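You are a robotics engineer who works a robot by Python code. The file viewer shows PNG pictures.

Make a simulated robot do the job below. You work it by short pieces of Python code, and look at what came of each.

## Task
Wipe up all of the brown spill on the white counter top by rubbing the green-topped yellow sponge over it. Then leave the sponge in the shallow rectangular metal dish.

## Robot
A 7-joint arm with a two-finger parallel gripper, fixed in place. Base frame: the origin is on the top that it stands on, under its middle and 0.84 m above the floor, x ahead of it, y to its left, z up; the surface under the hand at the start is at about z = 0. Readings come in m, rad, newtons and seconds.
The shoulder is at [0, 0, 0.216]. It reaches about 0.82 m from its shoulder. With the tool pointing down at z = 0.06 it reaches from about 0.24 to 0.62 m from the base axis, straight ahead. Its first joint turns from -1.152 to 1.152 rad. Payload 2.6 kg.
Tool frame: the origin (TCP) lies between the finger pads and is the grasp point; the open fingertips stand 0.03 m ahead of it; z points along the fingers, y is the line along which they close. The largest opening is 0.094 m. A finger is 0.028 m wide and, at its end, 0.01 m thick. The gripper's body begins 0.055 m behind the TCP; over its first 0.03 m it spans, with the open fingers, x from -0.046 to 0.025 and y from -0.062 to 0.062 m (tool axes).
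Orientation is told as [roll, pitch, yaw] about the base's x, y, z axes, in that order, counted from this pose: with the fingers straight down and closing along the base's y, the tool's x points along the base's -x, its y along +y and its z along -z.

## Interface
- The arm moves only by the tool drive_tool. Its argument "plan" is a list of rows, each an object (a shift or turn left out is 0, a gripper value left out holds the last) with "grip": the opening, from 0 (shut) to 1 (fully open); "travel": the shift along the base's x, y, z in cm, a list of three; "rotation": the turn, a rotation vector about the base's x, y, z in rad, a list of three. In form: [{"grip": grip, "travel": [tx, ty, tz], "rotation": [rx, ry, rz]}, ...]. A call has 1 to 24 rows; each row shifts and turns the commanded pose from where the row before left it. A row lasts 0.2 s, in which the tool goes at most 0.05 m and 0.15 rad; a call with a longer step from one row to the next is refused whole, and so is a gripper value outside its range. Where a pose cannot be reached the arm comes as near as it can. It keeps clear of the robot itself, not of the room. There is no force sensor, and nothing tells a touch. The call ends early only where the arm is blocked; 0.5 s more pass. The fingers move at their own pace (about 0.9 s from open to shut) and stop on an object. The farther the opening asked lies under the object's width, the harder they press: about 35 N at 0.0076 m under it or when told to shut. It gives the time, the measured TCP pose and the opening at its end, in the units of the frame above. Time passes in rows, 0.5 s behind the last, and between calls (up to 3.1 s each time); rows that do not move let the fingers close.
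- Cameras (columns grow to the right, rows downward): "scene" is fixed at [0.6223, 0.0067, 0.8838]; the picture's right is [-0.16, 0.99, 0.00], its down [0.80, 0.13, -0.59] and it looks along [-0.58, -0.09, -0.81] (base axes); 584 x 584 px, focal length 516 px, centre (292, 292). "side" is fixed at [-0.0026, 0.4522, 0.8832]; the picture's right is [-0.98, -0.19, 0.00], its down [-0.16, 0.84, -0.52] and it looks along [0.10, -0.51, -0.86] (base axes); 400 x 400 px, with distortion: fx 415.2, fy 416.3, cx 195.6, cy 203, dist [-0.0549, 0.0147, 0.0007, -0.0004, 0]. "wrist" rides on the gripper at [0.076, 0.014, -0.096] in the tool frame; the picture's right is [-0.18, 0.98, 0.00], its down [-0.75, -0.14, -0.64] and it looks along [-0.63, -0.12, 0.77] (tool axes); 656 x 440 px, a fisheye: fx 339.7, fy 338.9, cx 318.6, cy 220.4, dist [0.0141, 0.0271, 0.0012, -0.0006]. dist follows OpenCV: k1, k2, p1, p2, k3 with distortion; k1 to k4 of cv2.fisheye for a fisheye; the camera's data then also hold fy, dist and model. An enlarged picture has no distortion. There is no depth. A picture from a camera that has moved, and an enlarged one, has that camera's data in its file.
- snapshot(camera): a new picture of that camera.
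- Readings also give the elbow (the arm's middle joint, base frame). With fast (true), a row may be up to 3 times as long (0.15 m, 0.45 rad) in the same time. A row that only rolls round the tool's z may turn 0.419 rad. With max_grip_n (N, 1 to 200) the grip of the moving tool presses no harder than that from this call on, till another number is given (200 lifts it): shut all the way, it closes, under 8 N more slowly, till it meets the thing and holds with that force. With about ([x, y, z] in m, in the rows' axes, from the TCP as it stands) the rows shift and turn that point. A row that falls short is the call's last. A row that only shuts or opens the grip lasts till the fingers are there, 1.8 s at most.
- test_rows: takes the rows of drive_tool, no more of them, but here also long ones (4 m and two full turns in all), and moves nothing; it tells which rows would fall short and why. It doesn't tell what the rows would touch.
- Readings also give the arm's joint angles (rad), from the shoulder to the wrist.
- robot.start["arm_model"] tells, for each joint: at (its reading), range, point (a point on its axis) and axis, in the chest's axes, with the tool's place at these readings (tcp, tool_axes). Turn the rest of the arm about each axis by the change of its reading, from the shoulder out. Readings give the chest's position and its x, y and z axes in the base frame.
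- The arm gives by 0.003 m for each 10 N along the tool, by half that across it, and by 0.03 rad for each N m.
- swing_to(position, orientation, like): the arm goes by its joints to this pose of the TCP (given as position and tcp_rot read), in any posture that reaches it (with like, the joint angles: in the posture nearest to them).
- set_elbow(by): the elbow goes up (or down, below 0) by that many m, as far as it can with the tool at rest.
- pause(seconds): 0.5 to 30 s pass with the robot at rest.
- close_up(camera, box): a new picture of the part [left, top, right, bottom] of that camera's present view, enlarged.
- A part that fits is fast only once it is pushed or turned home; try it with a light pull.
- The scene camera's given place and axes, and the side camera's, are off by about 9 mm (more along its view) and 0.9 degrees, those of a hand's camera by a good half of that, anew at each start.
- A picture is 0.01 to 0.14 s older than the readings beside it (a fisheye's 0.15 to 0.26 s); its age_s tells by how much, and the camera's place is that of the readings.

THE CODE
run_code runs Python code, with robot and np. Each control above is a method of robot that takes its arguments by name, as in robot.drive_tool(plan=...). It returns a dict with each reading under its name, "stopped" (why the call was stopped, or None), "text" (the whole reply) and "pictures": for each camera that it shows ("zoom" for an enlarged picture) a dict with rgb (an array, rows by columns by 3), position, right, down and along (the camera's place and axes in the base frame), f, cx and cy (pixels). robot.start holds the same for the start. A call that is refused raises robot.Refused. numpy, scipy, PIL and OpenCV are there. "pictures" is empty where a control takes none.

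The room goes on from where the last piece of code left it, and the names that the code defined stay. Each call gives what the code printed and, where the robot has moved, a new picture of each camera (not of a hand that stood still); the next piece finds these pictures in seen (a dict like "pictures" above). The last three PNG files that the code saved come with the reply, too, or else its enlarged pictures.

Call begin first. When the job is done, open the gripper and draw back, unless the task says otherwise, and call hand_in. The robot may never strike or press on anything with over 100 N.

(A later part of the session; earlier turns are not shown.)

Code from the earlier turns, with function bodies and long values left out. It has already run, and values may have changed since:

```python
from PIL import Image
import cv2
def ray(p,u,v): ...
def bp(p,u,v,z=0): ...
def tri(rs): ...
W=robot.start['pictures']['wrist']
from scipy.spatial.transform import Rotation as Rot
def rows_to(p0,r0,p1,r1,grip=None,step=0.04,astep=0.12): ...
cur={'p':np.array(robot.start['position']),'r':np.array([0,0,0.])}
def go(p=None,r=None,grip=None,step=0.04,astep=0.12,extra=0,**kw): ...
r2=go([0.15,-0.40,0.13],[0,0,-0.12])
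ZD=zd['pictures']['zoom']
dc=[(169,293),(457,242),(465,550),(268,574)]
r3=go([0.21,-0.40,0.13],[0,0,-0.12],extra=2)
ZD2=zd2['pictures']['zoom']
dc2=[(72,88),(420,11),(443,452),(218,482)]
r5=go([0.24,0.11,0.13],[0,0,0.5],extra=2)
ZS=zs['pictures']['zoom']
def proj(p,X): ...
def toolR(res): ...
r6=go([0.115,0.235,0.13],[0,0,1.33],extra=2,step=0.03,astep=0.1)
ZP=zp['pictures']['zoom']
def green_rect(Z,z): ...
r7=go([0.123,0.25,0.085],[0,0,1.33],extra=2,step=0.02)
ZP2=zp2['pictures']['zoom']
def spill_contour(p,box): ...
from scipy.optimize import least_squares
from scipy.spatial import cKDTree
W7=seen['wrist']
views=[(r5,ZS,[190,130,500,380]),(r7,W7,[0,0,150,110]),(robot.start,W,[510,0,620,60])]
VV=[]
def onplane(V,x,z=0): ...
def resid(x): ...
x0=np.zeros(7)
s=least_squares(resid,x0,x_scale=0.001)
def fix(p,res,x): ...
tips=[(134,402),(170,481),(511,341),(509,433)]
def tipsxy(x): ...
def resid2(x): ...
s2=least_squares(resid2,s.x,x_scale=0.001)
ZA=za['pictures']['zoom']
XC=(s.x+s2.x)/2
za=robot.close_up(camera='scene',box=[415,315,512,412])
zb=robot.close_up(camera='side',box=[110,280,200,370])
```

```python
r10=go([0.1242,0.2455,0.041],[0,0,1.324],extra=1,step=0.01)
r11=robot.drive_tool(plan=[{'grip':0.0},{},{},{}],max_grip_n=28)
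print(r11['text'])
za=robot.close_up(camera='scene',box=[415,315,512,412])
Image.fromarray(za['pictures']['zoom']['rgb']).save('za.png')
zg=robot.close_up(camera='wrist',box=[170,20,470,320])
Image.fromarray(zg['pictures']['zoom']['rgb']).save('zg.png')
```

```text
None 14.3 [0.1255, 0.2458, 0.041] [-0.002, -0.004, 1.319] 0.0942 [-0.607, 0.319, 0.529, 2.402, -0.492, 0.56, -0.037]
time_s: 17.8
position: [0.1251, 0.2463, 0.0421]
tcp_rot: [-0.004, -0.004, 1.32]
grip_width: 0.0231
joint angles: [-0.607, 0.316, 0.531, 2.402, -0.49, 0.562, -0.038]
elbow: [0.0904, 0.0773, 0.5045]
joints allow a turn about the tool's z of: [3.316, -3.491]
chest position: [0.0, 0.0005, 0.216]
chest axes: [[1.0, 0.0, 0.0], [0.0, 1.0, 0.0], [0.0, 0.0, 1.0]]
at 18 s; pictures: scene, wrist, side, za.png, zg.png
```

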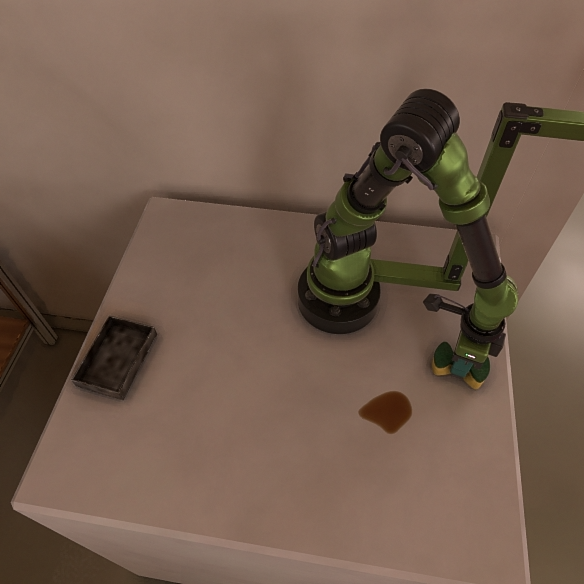

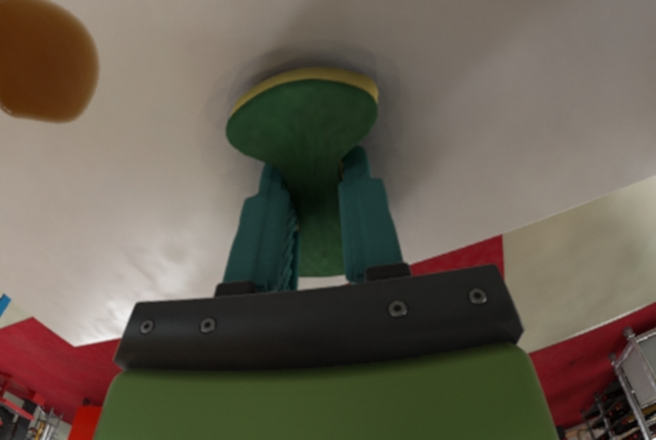

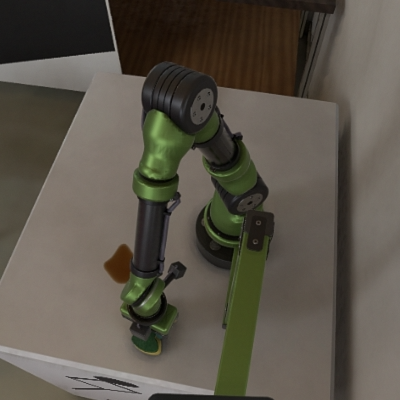

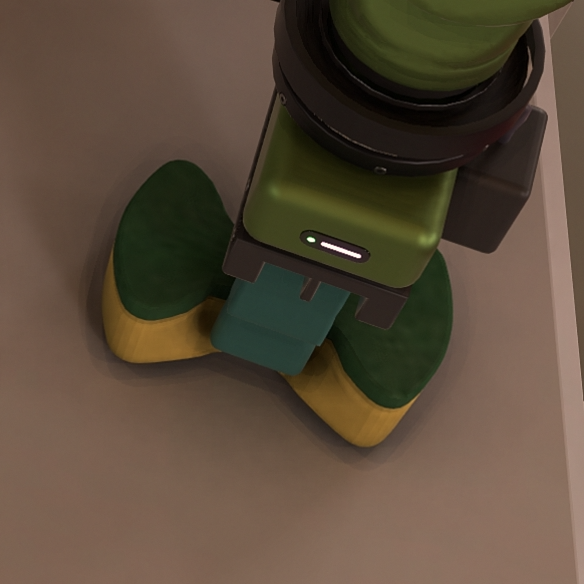

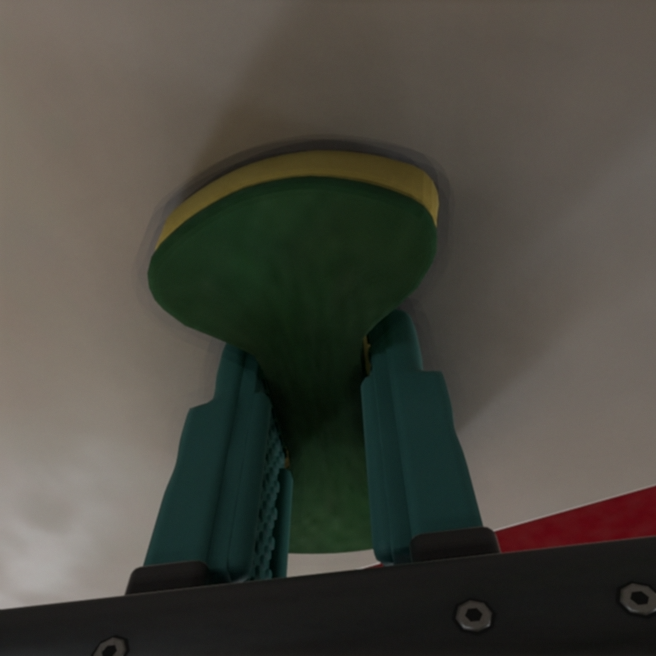

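```python
r12=robot.drive_tool(plan=[{'grip':0.47},{},{}])
print(r12['position'],r12['grip_width'])
za=robot.close_up(camera='scene',box=[415,315,512,412])
Image.fromarray(za['pictures']['zoom']['rgb']).save('za.png')
zg0=robot.close_up(camera='wrist',box=[170,20,470,320])
r13=go([0.1242,0.2455,0.075],step=0.012,extra=1)
zg=robot.close_up(camera='wrist',box=[170,20,470,320])
Image.fromarray(np.hstack([zg0['pictures']['zoom']['rgb'],zg['pictures']['zoom']['rgb']])).save('zg.png')
za=robot.close_up(camera='scene',box=[415,315,512,412])
Image.fromarray(za['pictures']['zoom']['rgb']).save('za2.png')
```

```text
[0.1263, 0.247, 0.0413] 0.0462
None 20.3 [0.1242, 0.2468, 0.0756] [0.002, 0.005, 1.319] 0.0648 [-0.524, 0.208, 0.613, 2.375, -0.389, 0.707, -0.204]
at 20 s; pictures: scene, wrist, side, za.png, zg.png, za2.png
```

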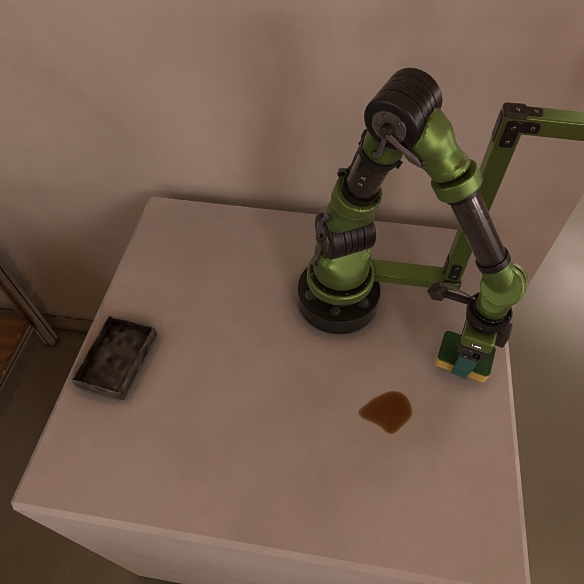

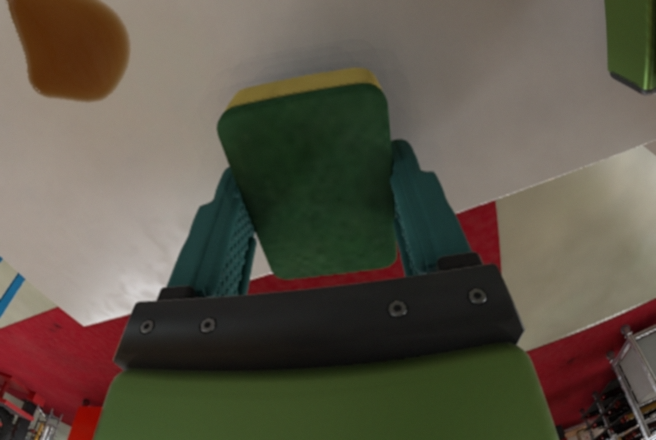

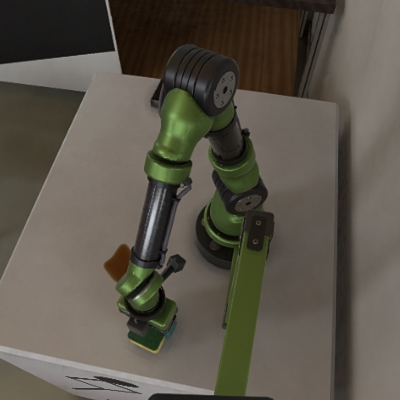

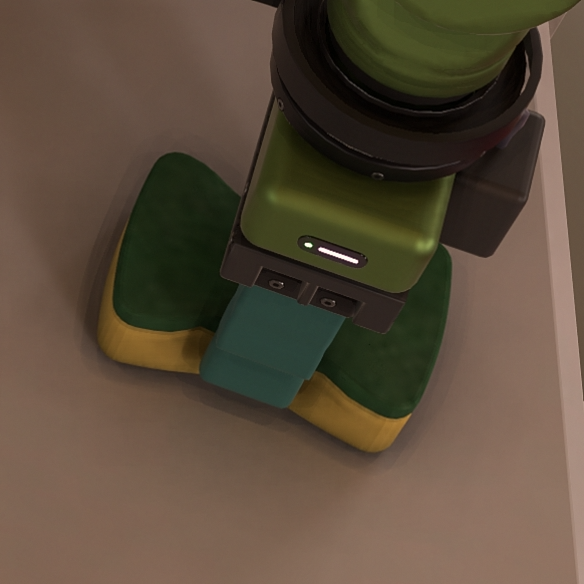

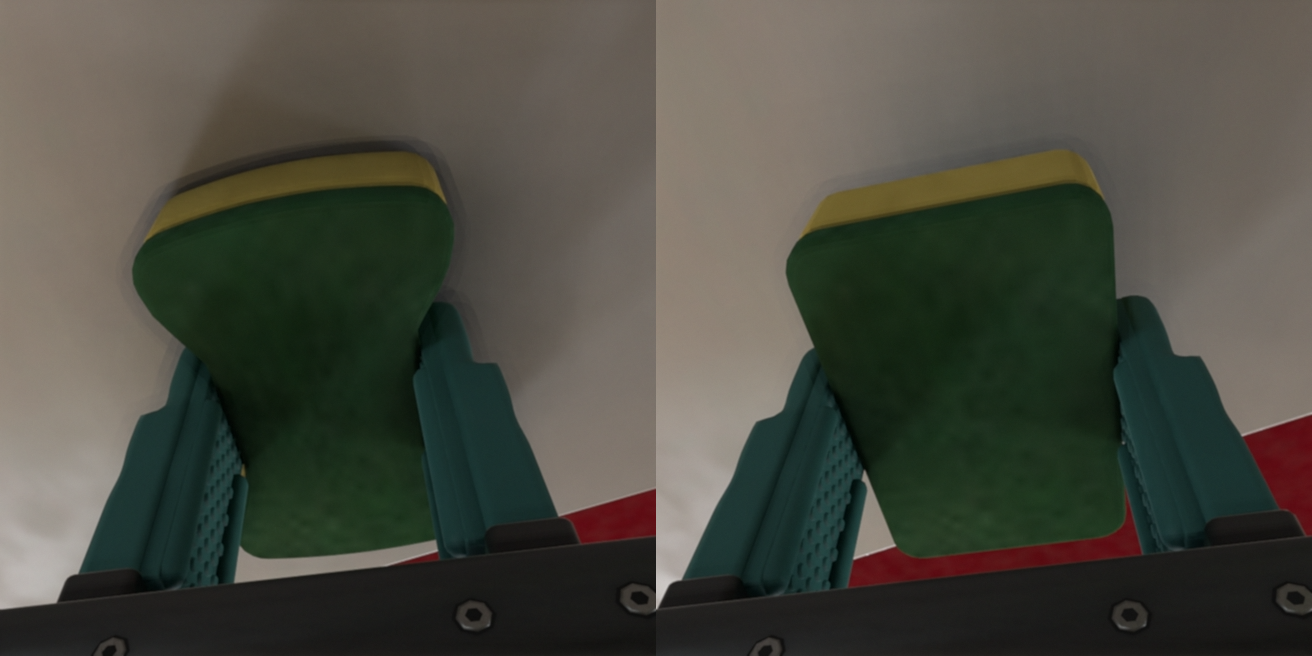

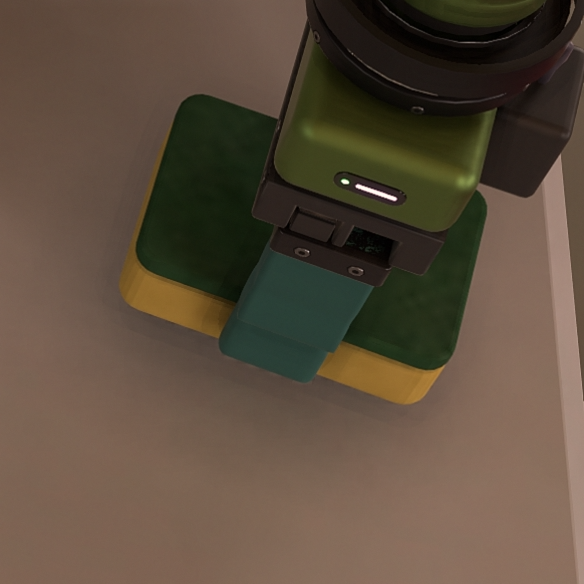

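```python
print(r13['text'])
sn=robot.snapshot(camera='wrist');print(sn['text'])
r14=go([0.1242,0.2455,0.042],grip=0.47,step=0.012)
for i in range(3):
    q=robot.pause(seconds=0.6);print(q['time_s'],q['position'],q['grip_width'])
zg=robot.close_up(camera='wrist',box=[170,20,470,320])
Image.fromarray(zg['pictures']['zoom']['rgb']).save('zg.png')
```

```text
time_s: 20.3
position: [0.1242, 0.2468, 0.0756]
tcp_rot: [0.002, 0.005, 1.319]
grip_width: 0.0648
joint angles: [-0.524, 0.208, 0.613, 2.375, -0.389, 0.707, -0.204]
elbow: [0.0664, 0.0567, 0.5151]
joints allow a turn about the tool's z of: [3.316, -3.316]
chest position: [0.0, 0.0005, 0.216]
chest axes: [[1.0, 0.0, 0.0], [0.0, 1.0, 0.0], [0.0, 0.0, 1.0]]
taken
None 21.4 [0.1249, 0.2459, 0.0431] [0.003, 0.007, 1.318] 0.0455 [-0.593, 0.319, 0.541, 2.395, -0.487, 0.581, -0.054]
22.0 [0.1245, 0.2458, 0.0432] 0.0455
22.6 [0.1245, 0.2458, 0.0432] 0.0455
23.2 [0.1245, 0.2458, 0.0432] 0.0455
at 23 s; pictures: scene, wrist, side, zg.png
```

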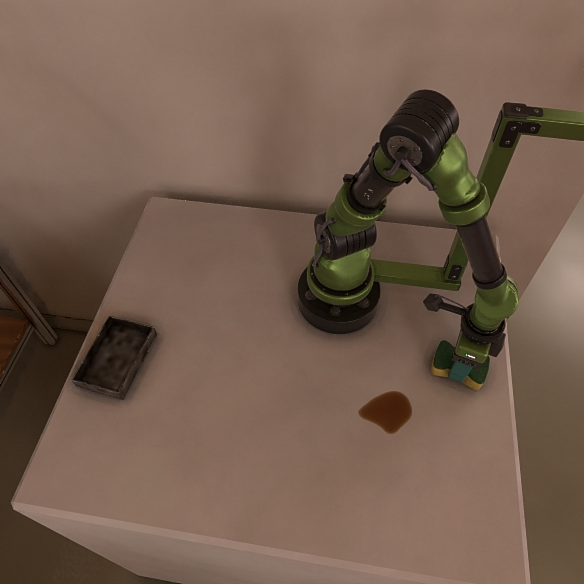

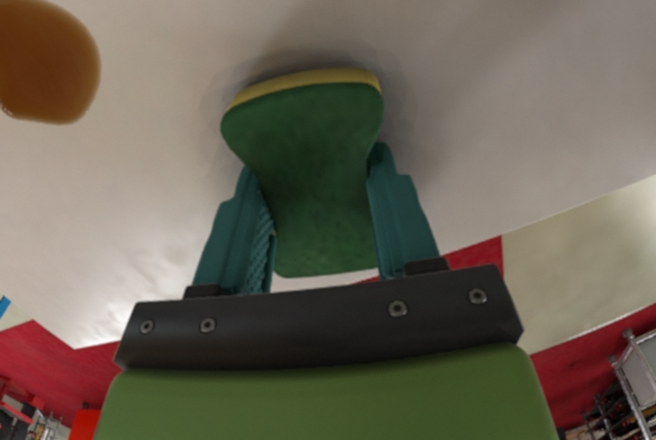

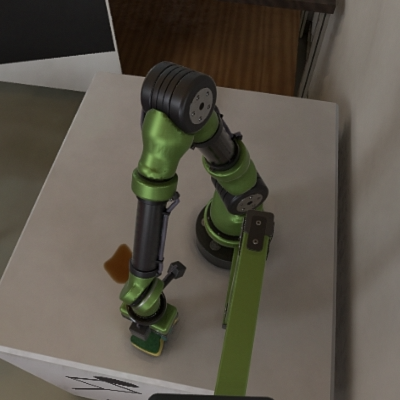

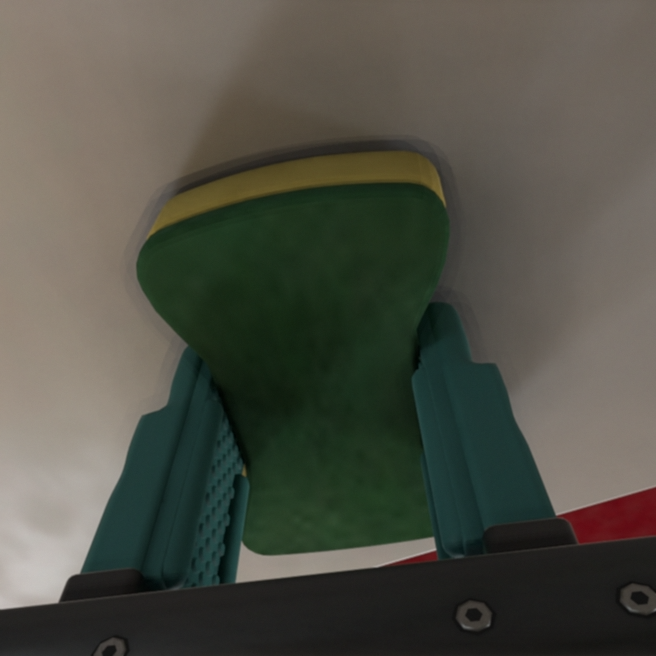

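```python
G=0.47
def go(p=None,r=None,grip=None,step=0.04,astep=0.12,extra=0,**kw):
    grip=G if grip is None else grip
    p=cur['p'] if p is None else np.array(p,float)
    r=cur['r'] if r is None else np.array(r,float)
    rows=rows_to(cur['p'],cur['r'],p,r,grip,step,astep)+[{'grip':grip}]*extra
    res=robot.drive_tool(plan=rows,**kw)
    cur['p']=p.copy();cur['r']=r.copy()
    print(res['stopped'],res['time_s'],res['position'],res['tcp_rot'],res['grip_width'],res['joint angles'])
    if res['stopped']: print(res['text'])
    return res
r15=go([0.1242,0.2455,0.058],step=0.008,extra=1)
if r15['grip_width']<0.05: r16=go([0.1242,0.2455,0.07],step=0.008,extra=1)
zg=robot.close_up(camera='wrist',box=[170,20,470,320])
Image.fromarray(zg['pictures']['zoom']['rgb']).save('zg.png')
za=robot.close_up(camera='scene',box=[415,315,512,412])
Image.fromarray(za['pictures']['zoom']['rgb']).save('za2.png')
```

```text
None 24.0 [0.1259, 0.2459, 0.0569] [0.002, 0.005, 1.318] 0.0452 [-0.557, 0.267, 0.579, 2.389, -0.442, 0.635, -0.122]
None 24.8 [0.1267, 0.2459, 0.0684] [0.002, 0.005, 1.318] 0.0452 [-0.531, 0.227, 0.604, 2.381, -0.407, 0.684, -0.18]
at 25 s; pictures: scene, wrist, side, zg.png, za2.png
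```

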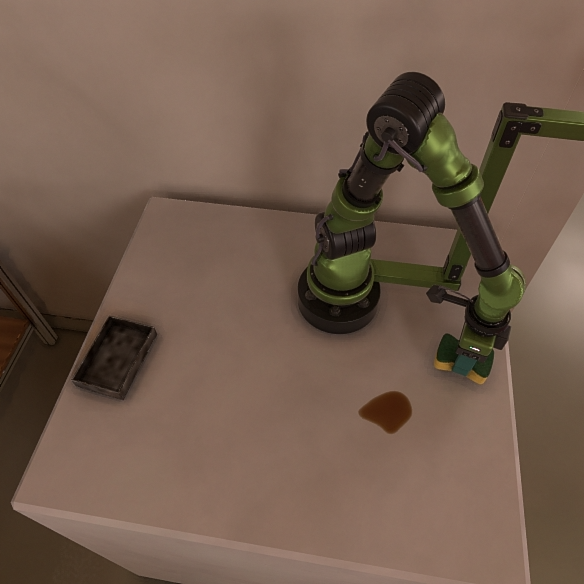

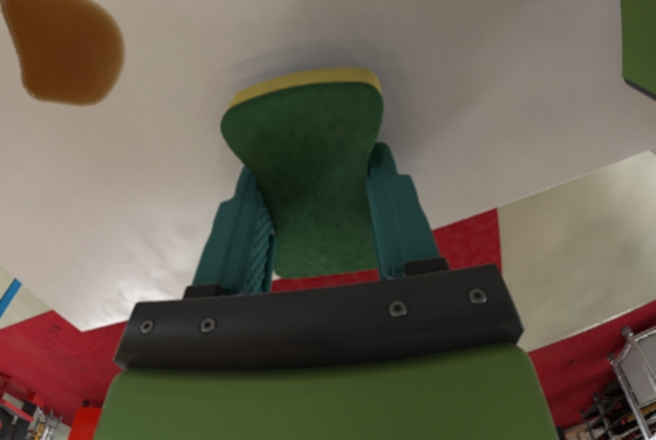

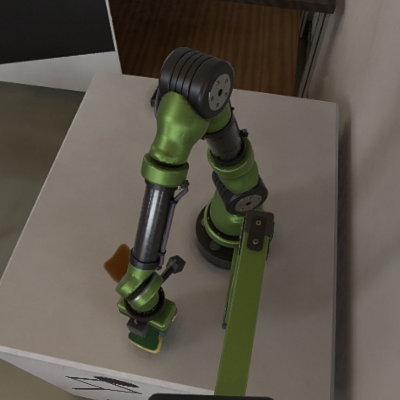

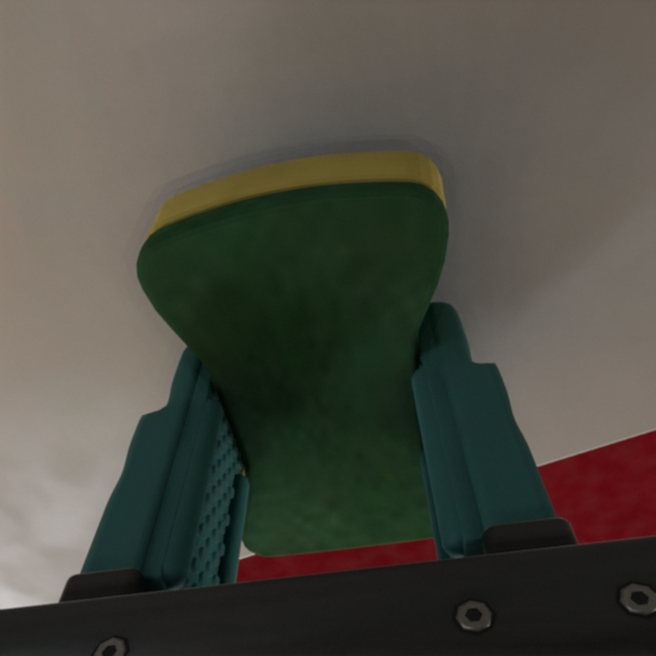

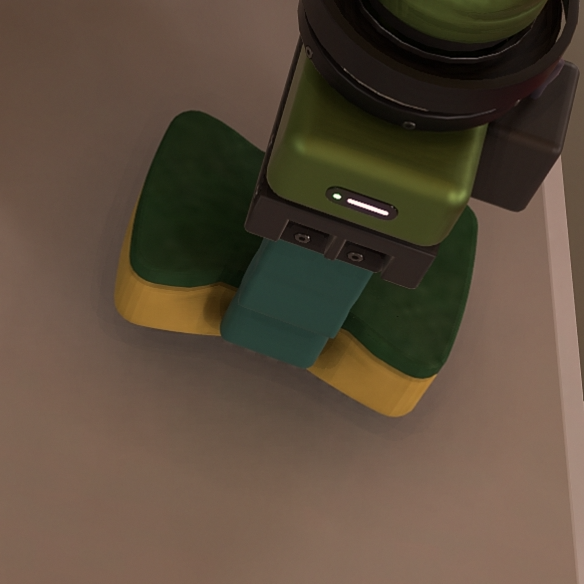

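```python
az=0.46;U=np.array([np.cos(az),np.sin(az),0]);Vv=np.array([-np.sin(az),np.cos(az),0])
sp=onplane(VV[0],XC);uv=np.c_[sp@U[:2],sp@Vv[:2]];print(uv.min(0),uv.max(0))
def PT(u,v,z): return U*u+Vv*v+np.array([0,0,z])
pl=rows_to(cur['p'],cur['r'],PT(0.262,0.09,0.07),[0,0,az],G,1,1)+[{'travel':[0,0,-3.3]},{'travel':list(-Vv*9)},{'travel':list(-Vv*9)}]
print(robot.test_rows(plan=pl)['text'])
r17=go(PT(0.262,0.09,0.07),[0,0,az],step=0.02,astep=0.1,extra=1)
r18=go(PT(0.262,0.09,0.0385),step=0.008,extra=1)
def look(tag='a',sb=[335,345,455,465]):
    za=robot.close_up(camera='scene',box=sb)['pictures']['zoom']
    zg=robot.close_up(camera='wrist',box=[120,0,520,400])['pictures']['zoom']
    zb=robot.close_up(camera='side',box=[60,205,185,330])['pictures']['zoom']
    Image.fromarray(za['rgb']).save('l1.png');Image.fromarray(zg['rgb']).save('l2.png');Image.fromarray(zb['rgb']).save('l3.png')
    return za,zg,zb
L=look()
```

```text
[ 0.226 -0.049] [0.3017 0.0484]
every row is in reach
None 26.9 [0.1943, 0.1963, 0.0696] [0.004, 0.002, 0.461] 0.0452 [-0.431, 0.204, 0.377, 2.381, -0.302, 0.665, 0.279]
None 28.1 [0.1962, 0.1972, 0.0392] [0.004, 0.0, 0.462] 0.0454 [-0.475, 0.305, 0.337, 2.393, -0.354, 0.543, 0.387]
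at 28 s; pictures: scene, wrist, side, l1.png, l2.png, l3.png
```

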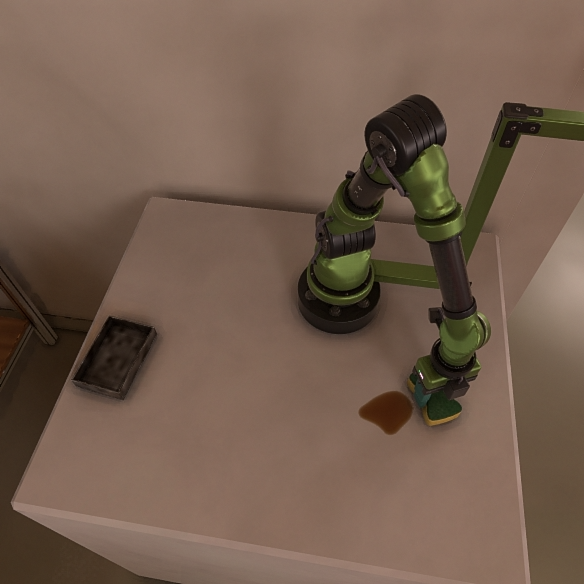

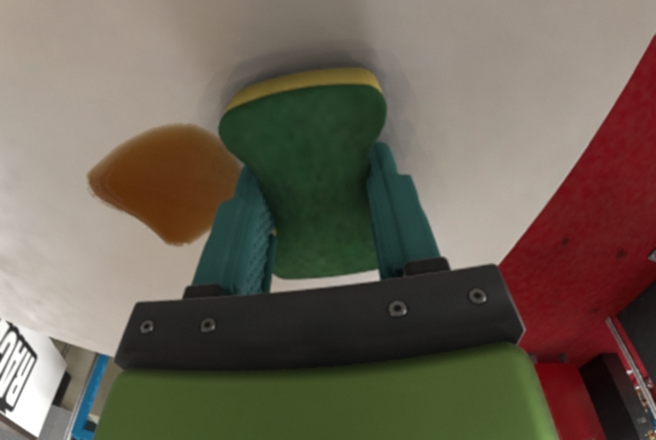

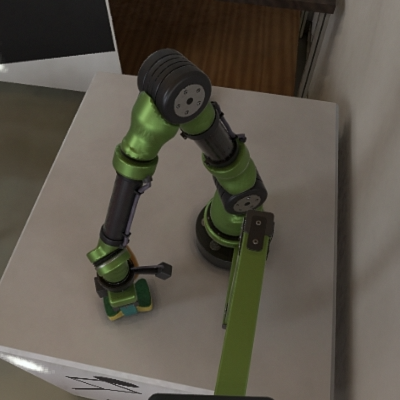

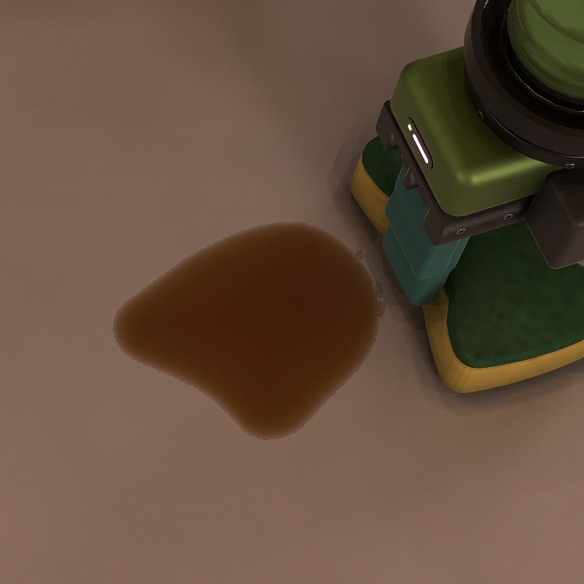

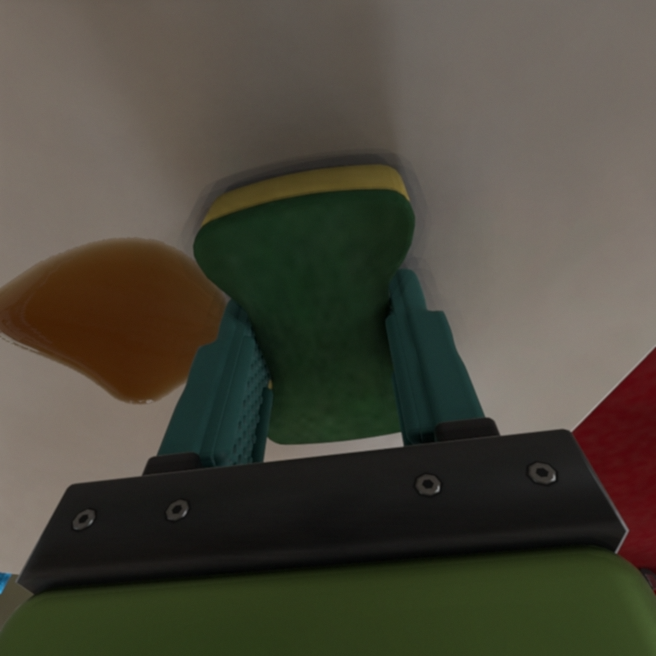

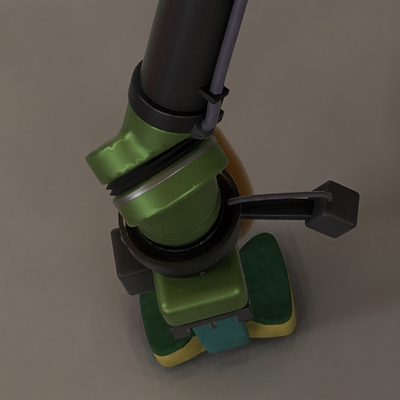

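```python
r19=go(PT(0.263,0.0,0.038),step=0.006)
r20=go(PT(0.263,-0.095,0.038),step=0.006)
L=look()
```

```text
None 31.5 [0.2361, 0.1179, 0.0396] [0.0, 0.002, 0.461] 0.0456 [-0.187, 0.278, 0.295, 2.436, -0.318, 0.517, 0.049]
None 35.1 [0.2784, 0.0332, 0.0396] [0.0, 0.002, 0.461] 0.0456 [0.112, 0.304, 0.246, 2.384, -0.3, 0.543, -0.326]
at 35 s; pictures: scene, wrist, side, l1.png, l2.png, l3.png
```

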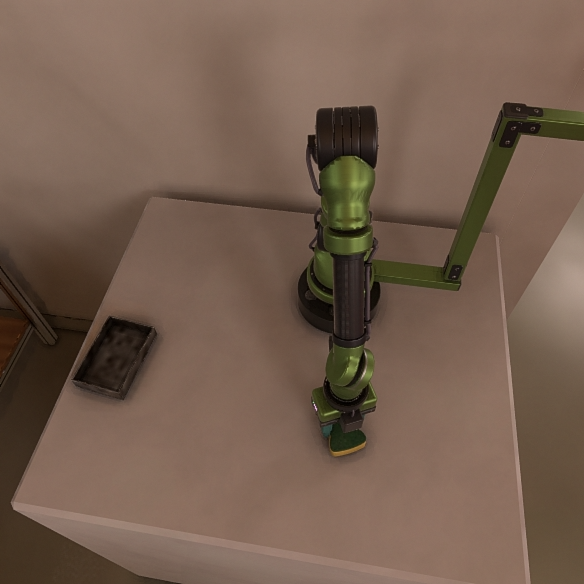

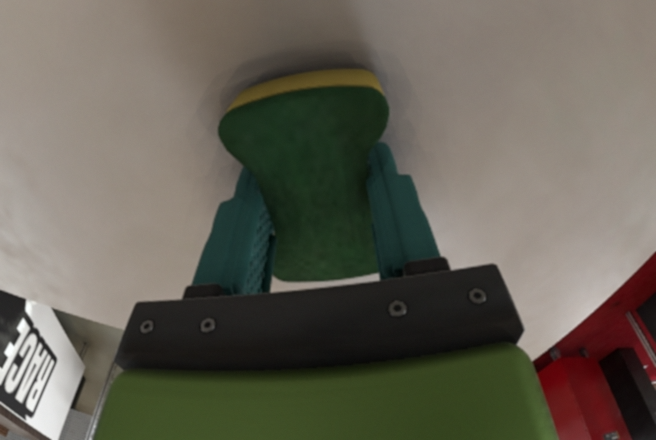

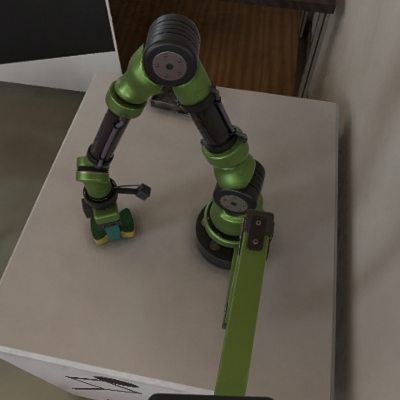

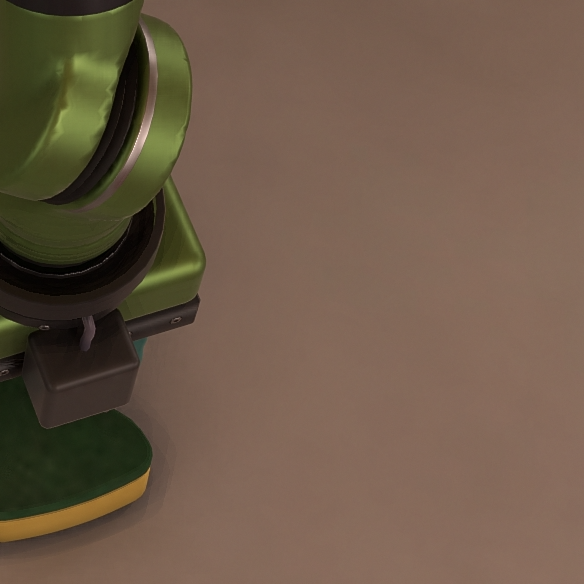

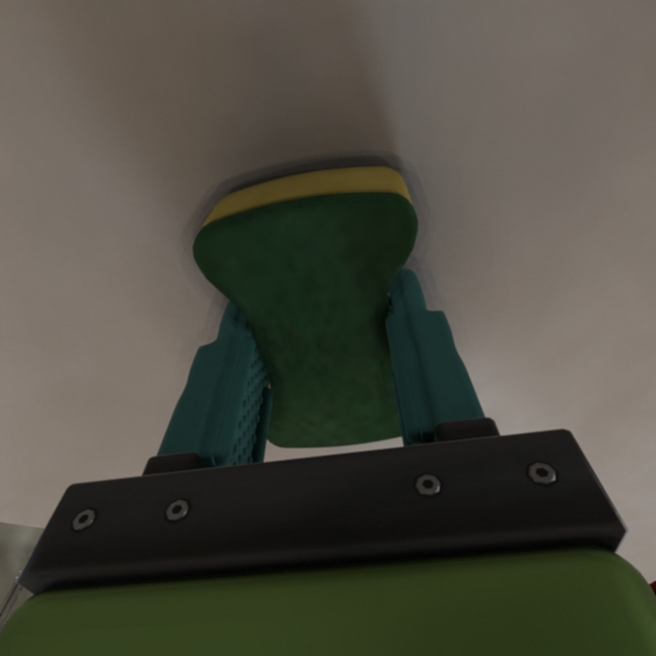

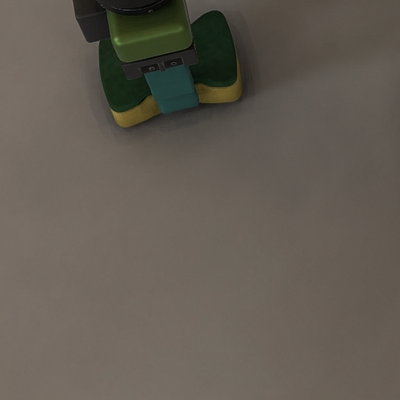

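```python
def enh(rgb):
    im=cv2.GaussianBlur(rgb.astype(np.float32),(0,0),1.5)
    s=np.log((im[...,0]+1)/(im[...,2]+1));m=np.median(s)
    return np.clip(128+(s-m)*1200,0,255).astype(np.uint8)
Image.fromarray(np.hstack([enh(L[0]['rgb']),cv2.resize(enh(L[2]['rgb']),(584,584))])).save('e0.png')
go(PT(0.256,-0.095,0.038),step=0.006)
go(PT(0.256,0.085,0.038),step=0.008)
go(PT(0.272,0.085,0.038),step=0.006)
go(PT(0.272,-0.10,0.038),step=0.008)
go(PT(0.272,-0.10,0.10),step=0.012)
r21=go([0.30,-0.10,0.12],[0,0,0.1],step=0.025,extra=1)
za=robot.close_up(camera='scene',box=[300,335,470,505])['pictures']['zoom']
zb=robot.close_up(camera='side',box=[50,185,200,335])['pictures']['zoom']
Image.fromarray(np.hstack([za['rgb'],cv2.resize(zb['rgb'],(584,584))])).save('l1.png')
Image.fromarray(np.hstack([enh(za['rgb']),cv2.resize(enh(zb['rgb']),(584,584))])).save('e1.png')
```

```text
None 35.8 [0.2742, 0.0299, 0.04] [-0.004, -0.005, 0.46] 0.0456 [0.122, 0.291, 0.244, 2.405, -0.297, 0.527, -0.333]
None 40.9 [0.1919, 0.1901, 0.0388] [-0.007, -0.001, 0.456] 0.0456 [-0.48, 0.293, 0.321, 2.416, -0.356, 0.532, 0.394]
None 41.8 [0.205, 0.1959, 0.0385] [-0.002, 0.004, 0.458] 0.0456 [-0.471, 0.325, 0.318, 2.365, -0.363, 0.559, 0.368]
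None 47.0 [0.2891, 0.0338, 0.0387] [0.001, 0.0, 0.458] 0.0456 [0.108, 0.328, 0.239, 2.346, -0.309, 0.559, -0.333]
None 48.6 [0.2879, 0.032, 0.1015] [0.001, 0.0, 0.458] 0.0457 [0.157, 0.136, 0.281, 2.311, -0.271, 0.815, -0.504]
None 50.5 [0.2988, -0.0998, 0.1191] [0.001, -0.001, 0.099] 0.0457 [0.393, 0.154, 0.073, 2.199, -0.257, 0.92, -0.654]
at 50 s; pictures: scene, wrist, side, e0.png, l1.png, e1.png
```

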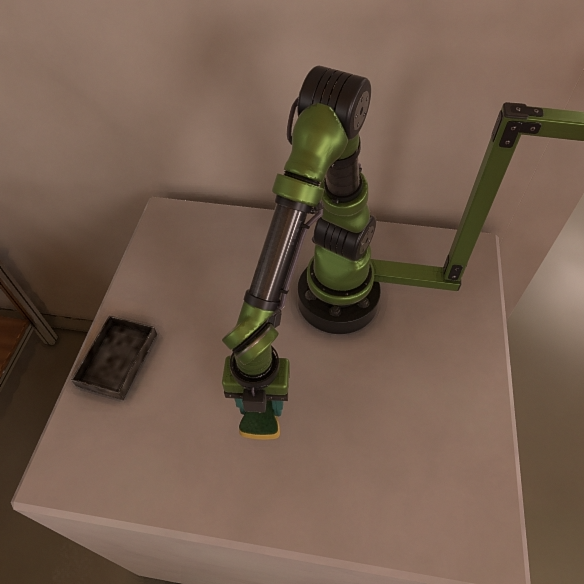

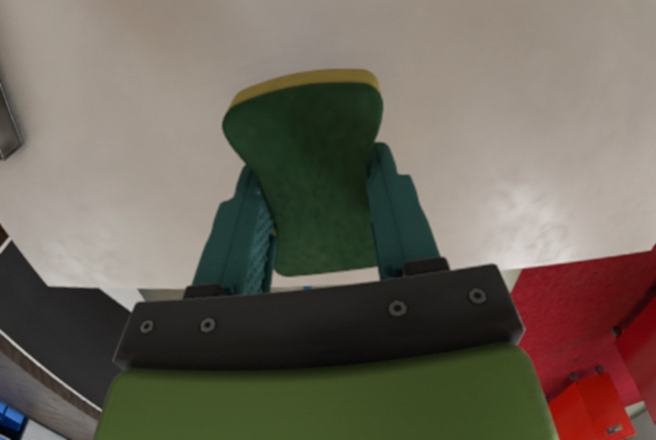

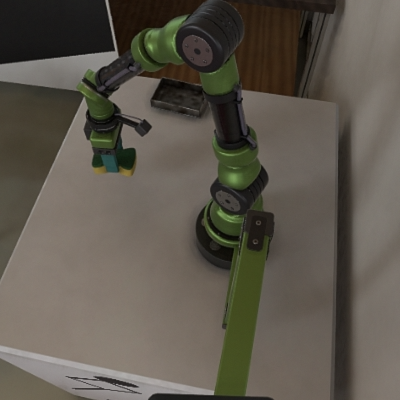

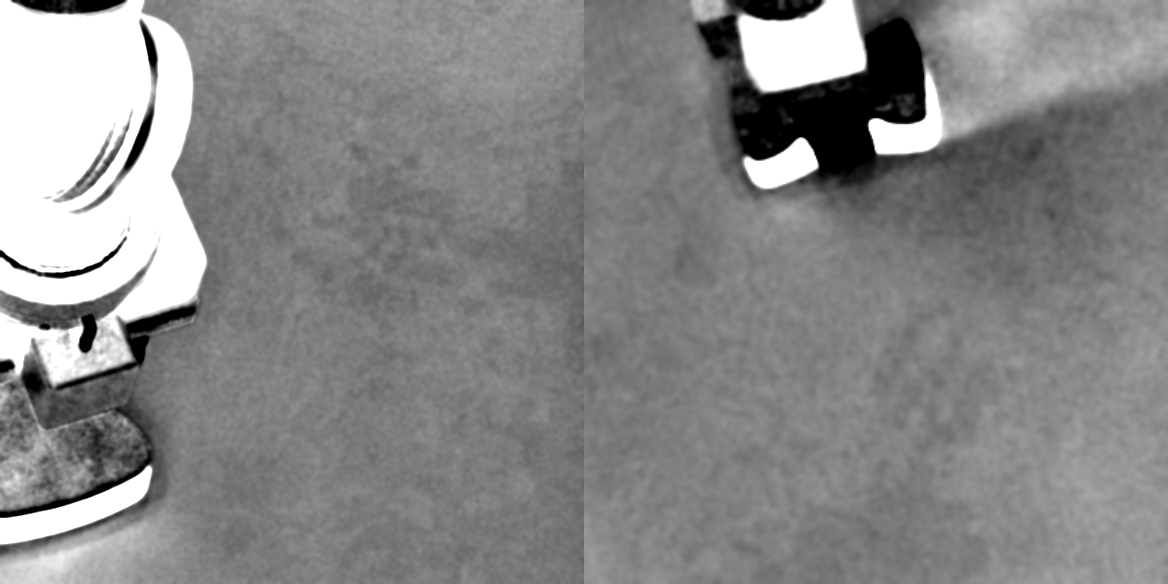

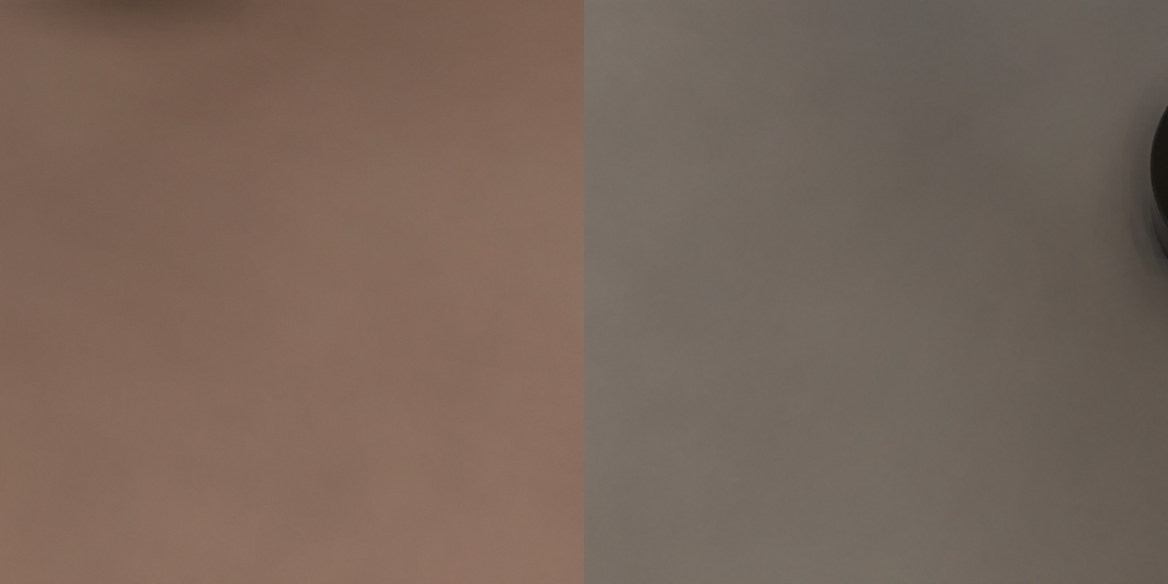

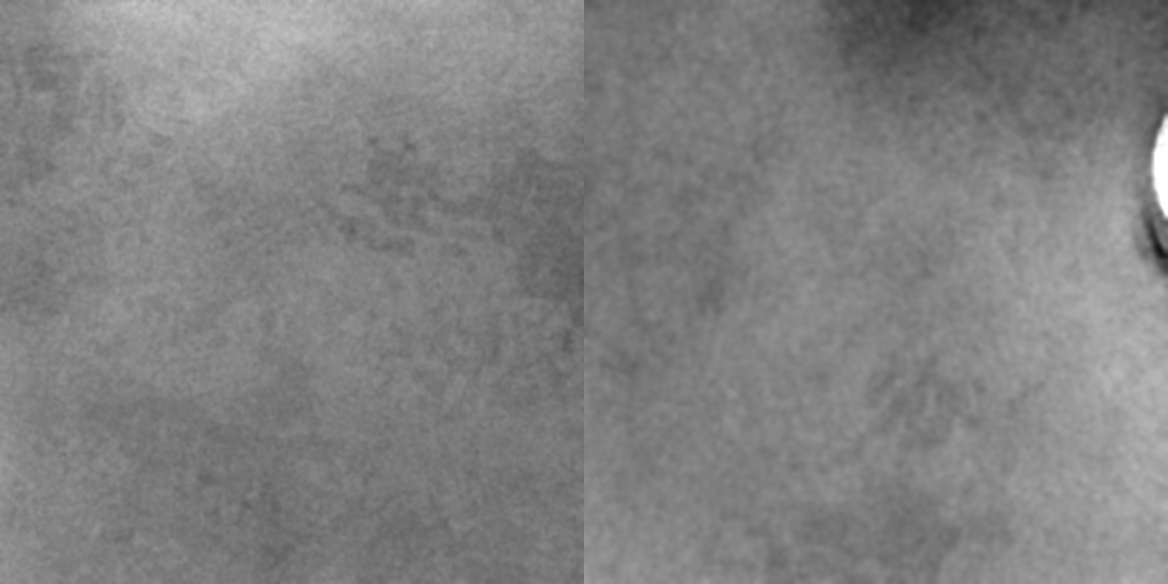

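```python
Z=fix(ZS,r5,XC);Rt=toolR(r5);P=np.array(r5['position'])
for uv in [(550,337),(585,391),(613,393),(654,460),(105,407),(72,466),(45,477)]:
    o,d=ray(Z,*uv);o=Rt.T@(o-P);d=Rt.T@d
    print(uv,o+d*(0.012-o[0])/d[0])
DC=np.array([tri([ray(fix(ZD,r2,XC),*c),ray(fix(ZD2,r3,XC),*b)])[0] for c,b in zip(dc,dc2)]);print(DC)
DC2=np.array([bp(fix(ZD2,r3,XC),*b,0.031) for b in dc2]);print(DC2,DC2.mean(0))
go([0.26,-0.28,0.12],[0,0,-0.05],step=0.025)
r22=go([0.2045,-0.408,0.09],[0,0,-0.127],step=0.02,extra=2)
def lookd():
    za=robot.close_up(camera='scene',box=[50,290,180,420])['pictures']['zoom']
    zg=robot.close_up(camera='wrist',box=[120,0,520,400])['pictures']['zoom']
    zb=robot.close_up(camera='side',box=[140,55,220,135])['pictures']['zoom']
    Image.fromarray(za['rgb']).save('l1.png');Image.fromarray(zg['rgb']).save('l2.png');Image.fromarray(zb['rgb']).save('l3.png')
    return za,zg,zb
LD=lookd()
```

```text
(550, 337) [0.012  0.0586 0.033 ]
(585, 391) [0.012  0.0586 0.007 ]
(613, 393) [0.012  0.0635 0.0047]
(654, 460) [ 0.012   0.0624 -0.0184]
(105, 407) [ 0.012  -0.0577  0.0344]
(72, 466) [ 0.012  -0.0579  0.0081]
(45, 477) [ 0.012  -0.0637  0.0052]
[[ 0.1278 -0.447   0.0327]
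 [ 0.14   -0.3511  0.0326]
 [ 0.2858 -0.3699  0.0274]
 [ 0.2698 -0.465   0.0315]]
[[ 0.1277 -0.4477  0.031 ]
 [ 0.14   -0.351   0.031 ]
 [ 0.2831 -0.3702  0.031 ]
 [ 0.2703 -0.4657  0.031 ]] [ 0.2053 -0.4087  0.031 ]
None 52.5 [0.2601, -0.2798, 0.1204] [-0.004, 0.002, -0.048] 0.0457 [0.77, 0.335, -0.058, 1.944, -0.25, 1.007, -1.058]
None 54.6 [0.2035, -0.4077, 0.0893] [-0.005, 0.002, -0.126] 0.0457 [0.953, 0.597, -0.206, 1.651, -0.143, 1.059, -1.372]
at 55 s; pictures: scene, wrist, side, l1.png, l2.png, l3.png
```

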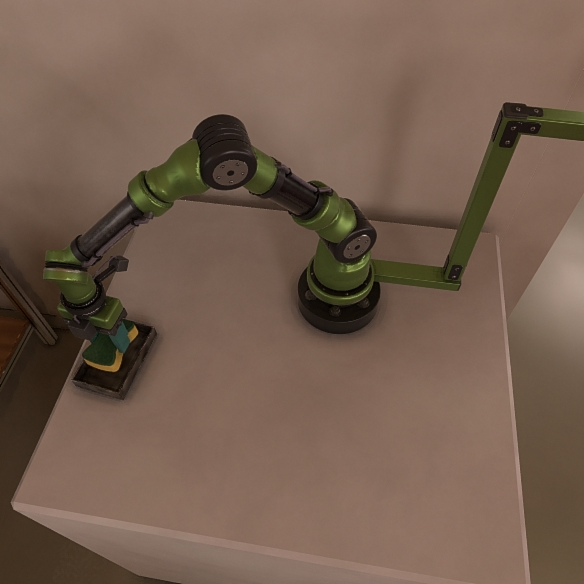

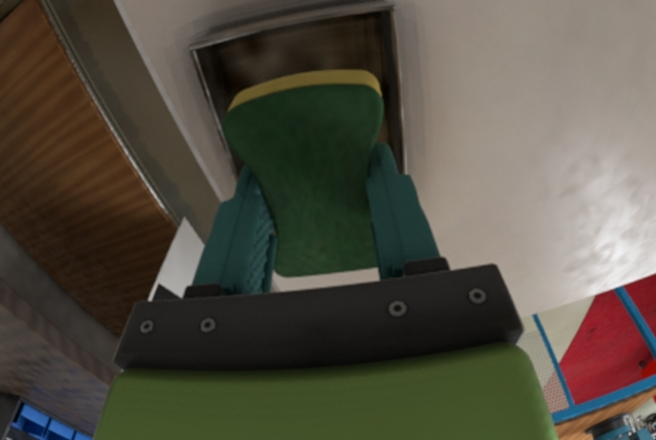

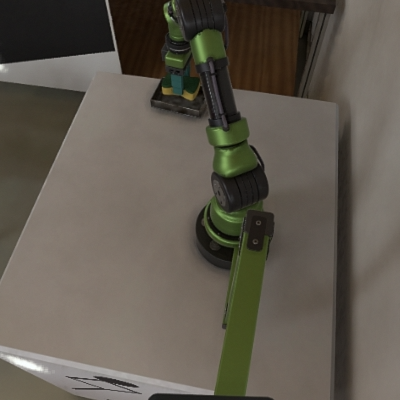

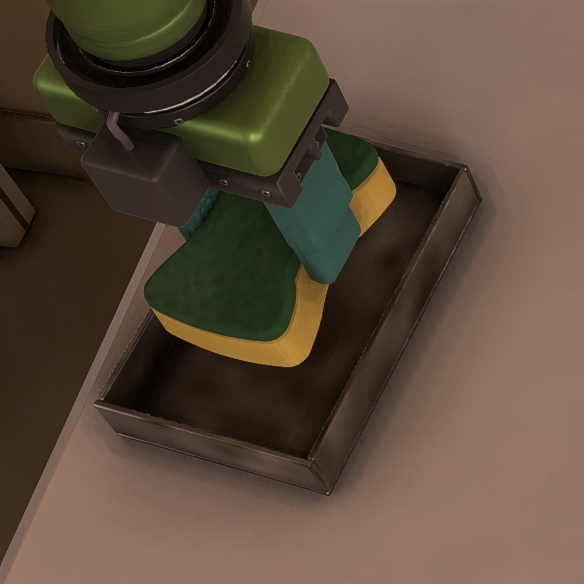

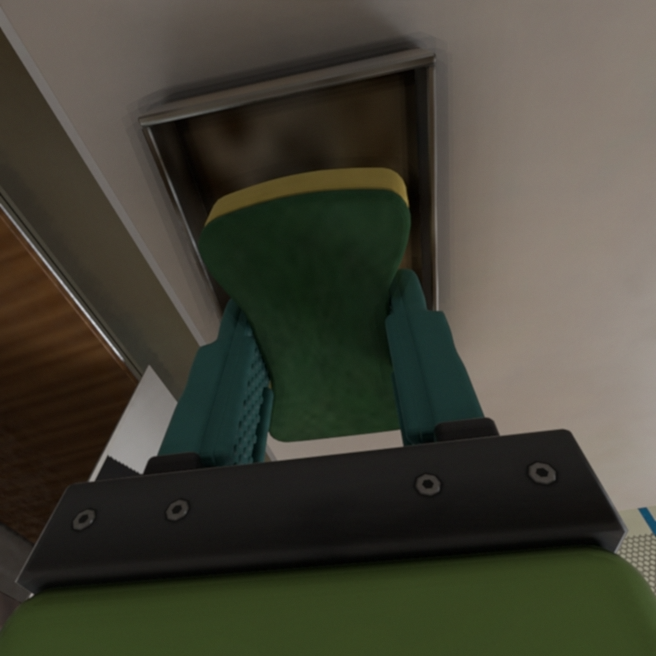

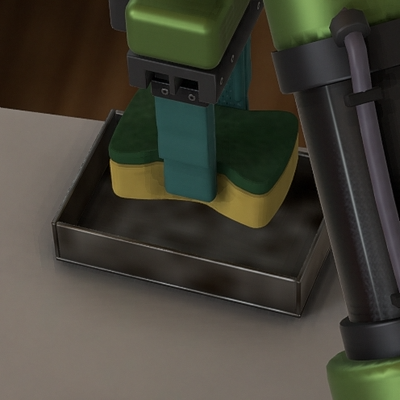

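```python
Zw=fix(LD[1],r22,XC)
a=bp(Zw,141,121,0.031);b=bp(Zw,436,55,0.031);print(a,b,(a+b)/2)
Rt=toolR(r22);print(Rt.T@(a-r22['position']),Rt.T@(b-r22['position']))
go([0.205,-0.4085,0.065],step=0.008,extra=1)
r23=go([0.205,-0.4085,0.048],step=0.006,extra=2)
LD=lookd()
```

```text
[ 0.1279 -0.4491  0.031 ] [ 0.1401 -0.3529  0.031 ] [ 0.134 -0.401  0.031]
[ 0.0696 -0.0503  0.0587] [0.0697 0.0467 0.0582]
None 55.8 [0.205, -0.4074, 0.0645] [-0.004, 0.001, -0.124] 0.0457 [0.935, 0.646, -0.227, 1.665, -0.089, 0.991, -1.374]
None 56.9 [0.2047, -0.4066, 0.0477] [-0.004, 0.001, -0.124] 0.0457 [0.941, 0.675, -0.218, 1.676, -0.066, 0.942, -1.363]
at 57 s; pictures: scene, wrist, side, l1.png, l2.png, l3.png
```

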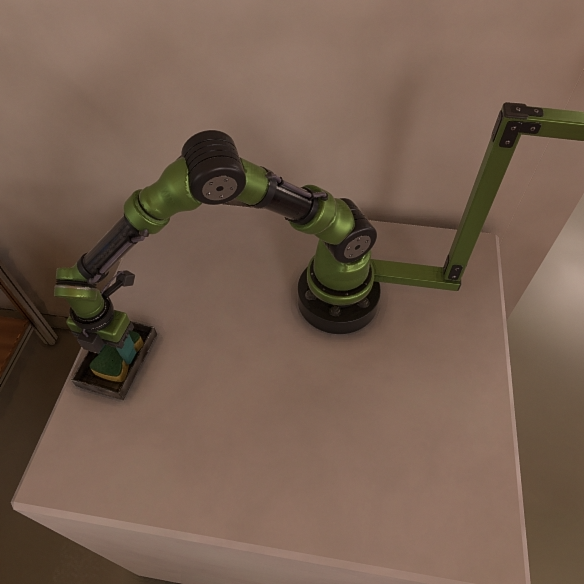

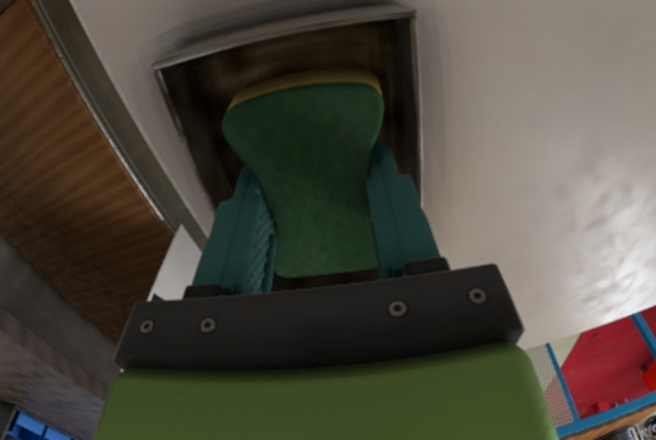

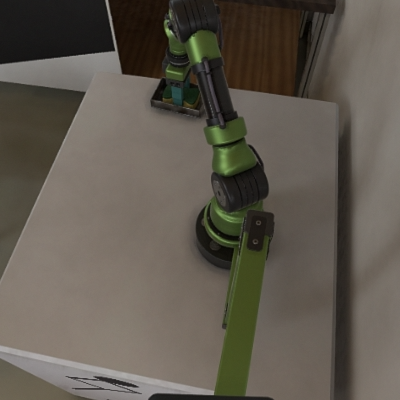

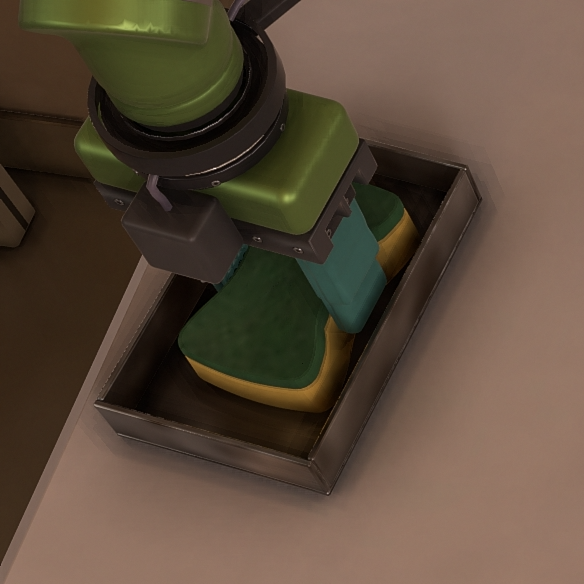

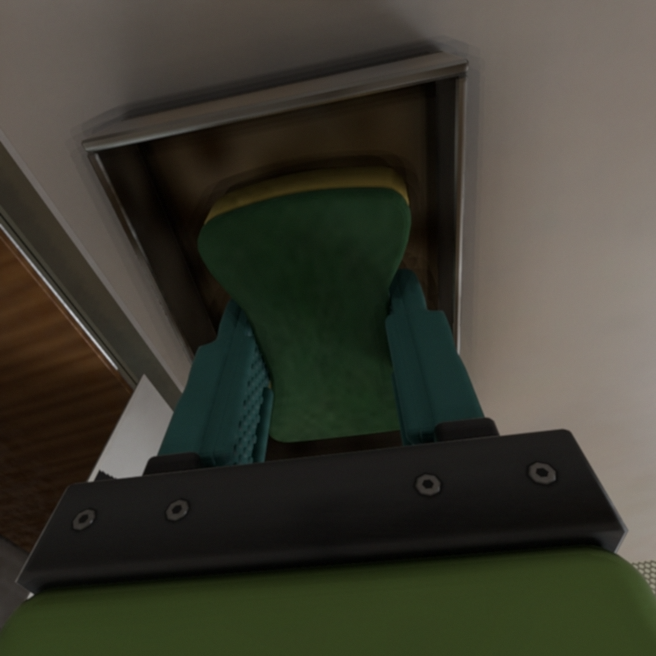

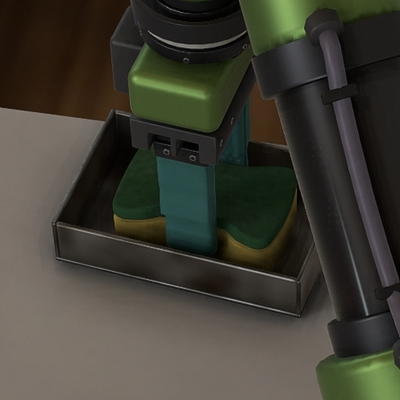

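```python
Zw=fix(LD[1],r23,XC)
a=bp(Zw,83,145,0.031);b=bp(Zw,468,63,0.031)
Rt=toolR(r23);ta=Rt.T@(a-r23['position']);tb=Rt.T@(b-r23['position']);print(ta,tb)
a2=Rt.T@(bp(Zw,192,362,0.031)-r23['position']);b2=Rt.T@(bp(Zw,461,340,0.031)-r23['position']);print(a2,b2)
dy=(ta[1]+tb[1])/2;print(dy)
r24=go(cur['p']+Rt[:,1]*np.clip(dy,-0.004,0.004)+[0,0,-0.003],step=0.003,extra=2)
G=0.60;r25=go(extra=2)
G=0.725;r25=go(extra=3)
LD=lookd()
```

```text
[ 0.0701 -0.0498  0.017 ] [0.0696 0.0477 0.0166]
[-0.0031 -0.0492  0.0169] [-0.0102  0.0474  0.0165]
-0.001057767479491347
None 57.8 [0.2037, -0.4075, 0.0459] [-0.004, 0.001, -0.124] 0.0457 [0.944, 0.682, -0.216, 1.672, -0.065, 0.937, -1.365]
None 59.0 [0.2064, -0.4087, 0.0437] [0.002, 0.003, -0.123] 0.0574 [0.946, 0.689, -0.215, 1.663, -0.066, 0.949, -1.37]
None 60.4 [0.2064, -0.4087, 0.0437] [0.002, 0.003, -0.123] 0.0686 [0.946, 0.689, -0.215, 1.663, -0.066, 0.949, -1.37]
at 60 s; pictures: scene, wrist, side, l1.png, l2.png, l3.png
```

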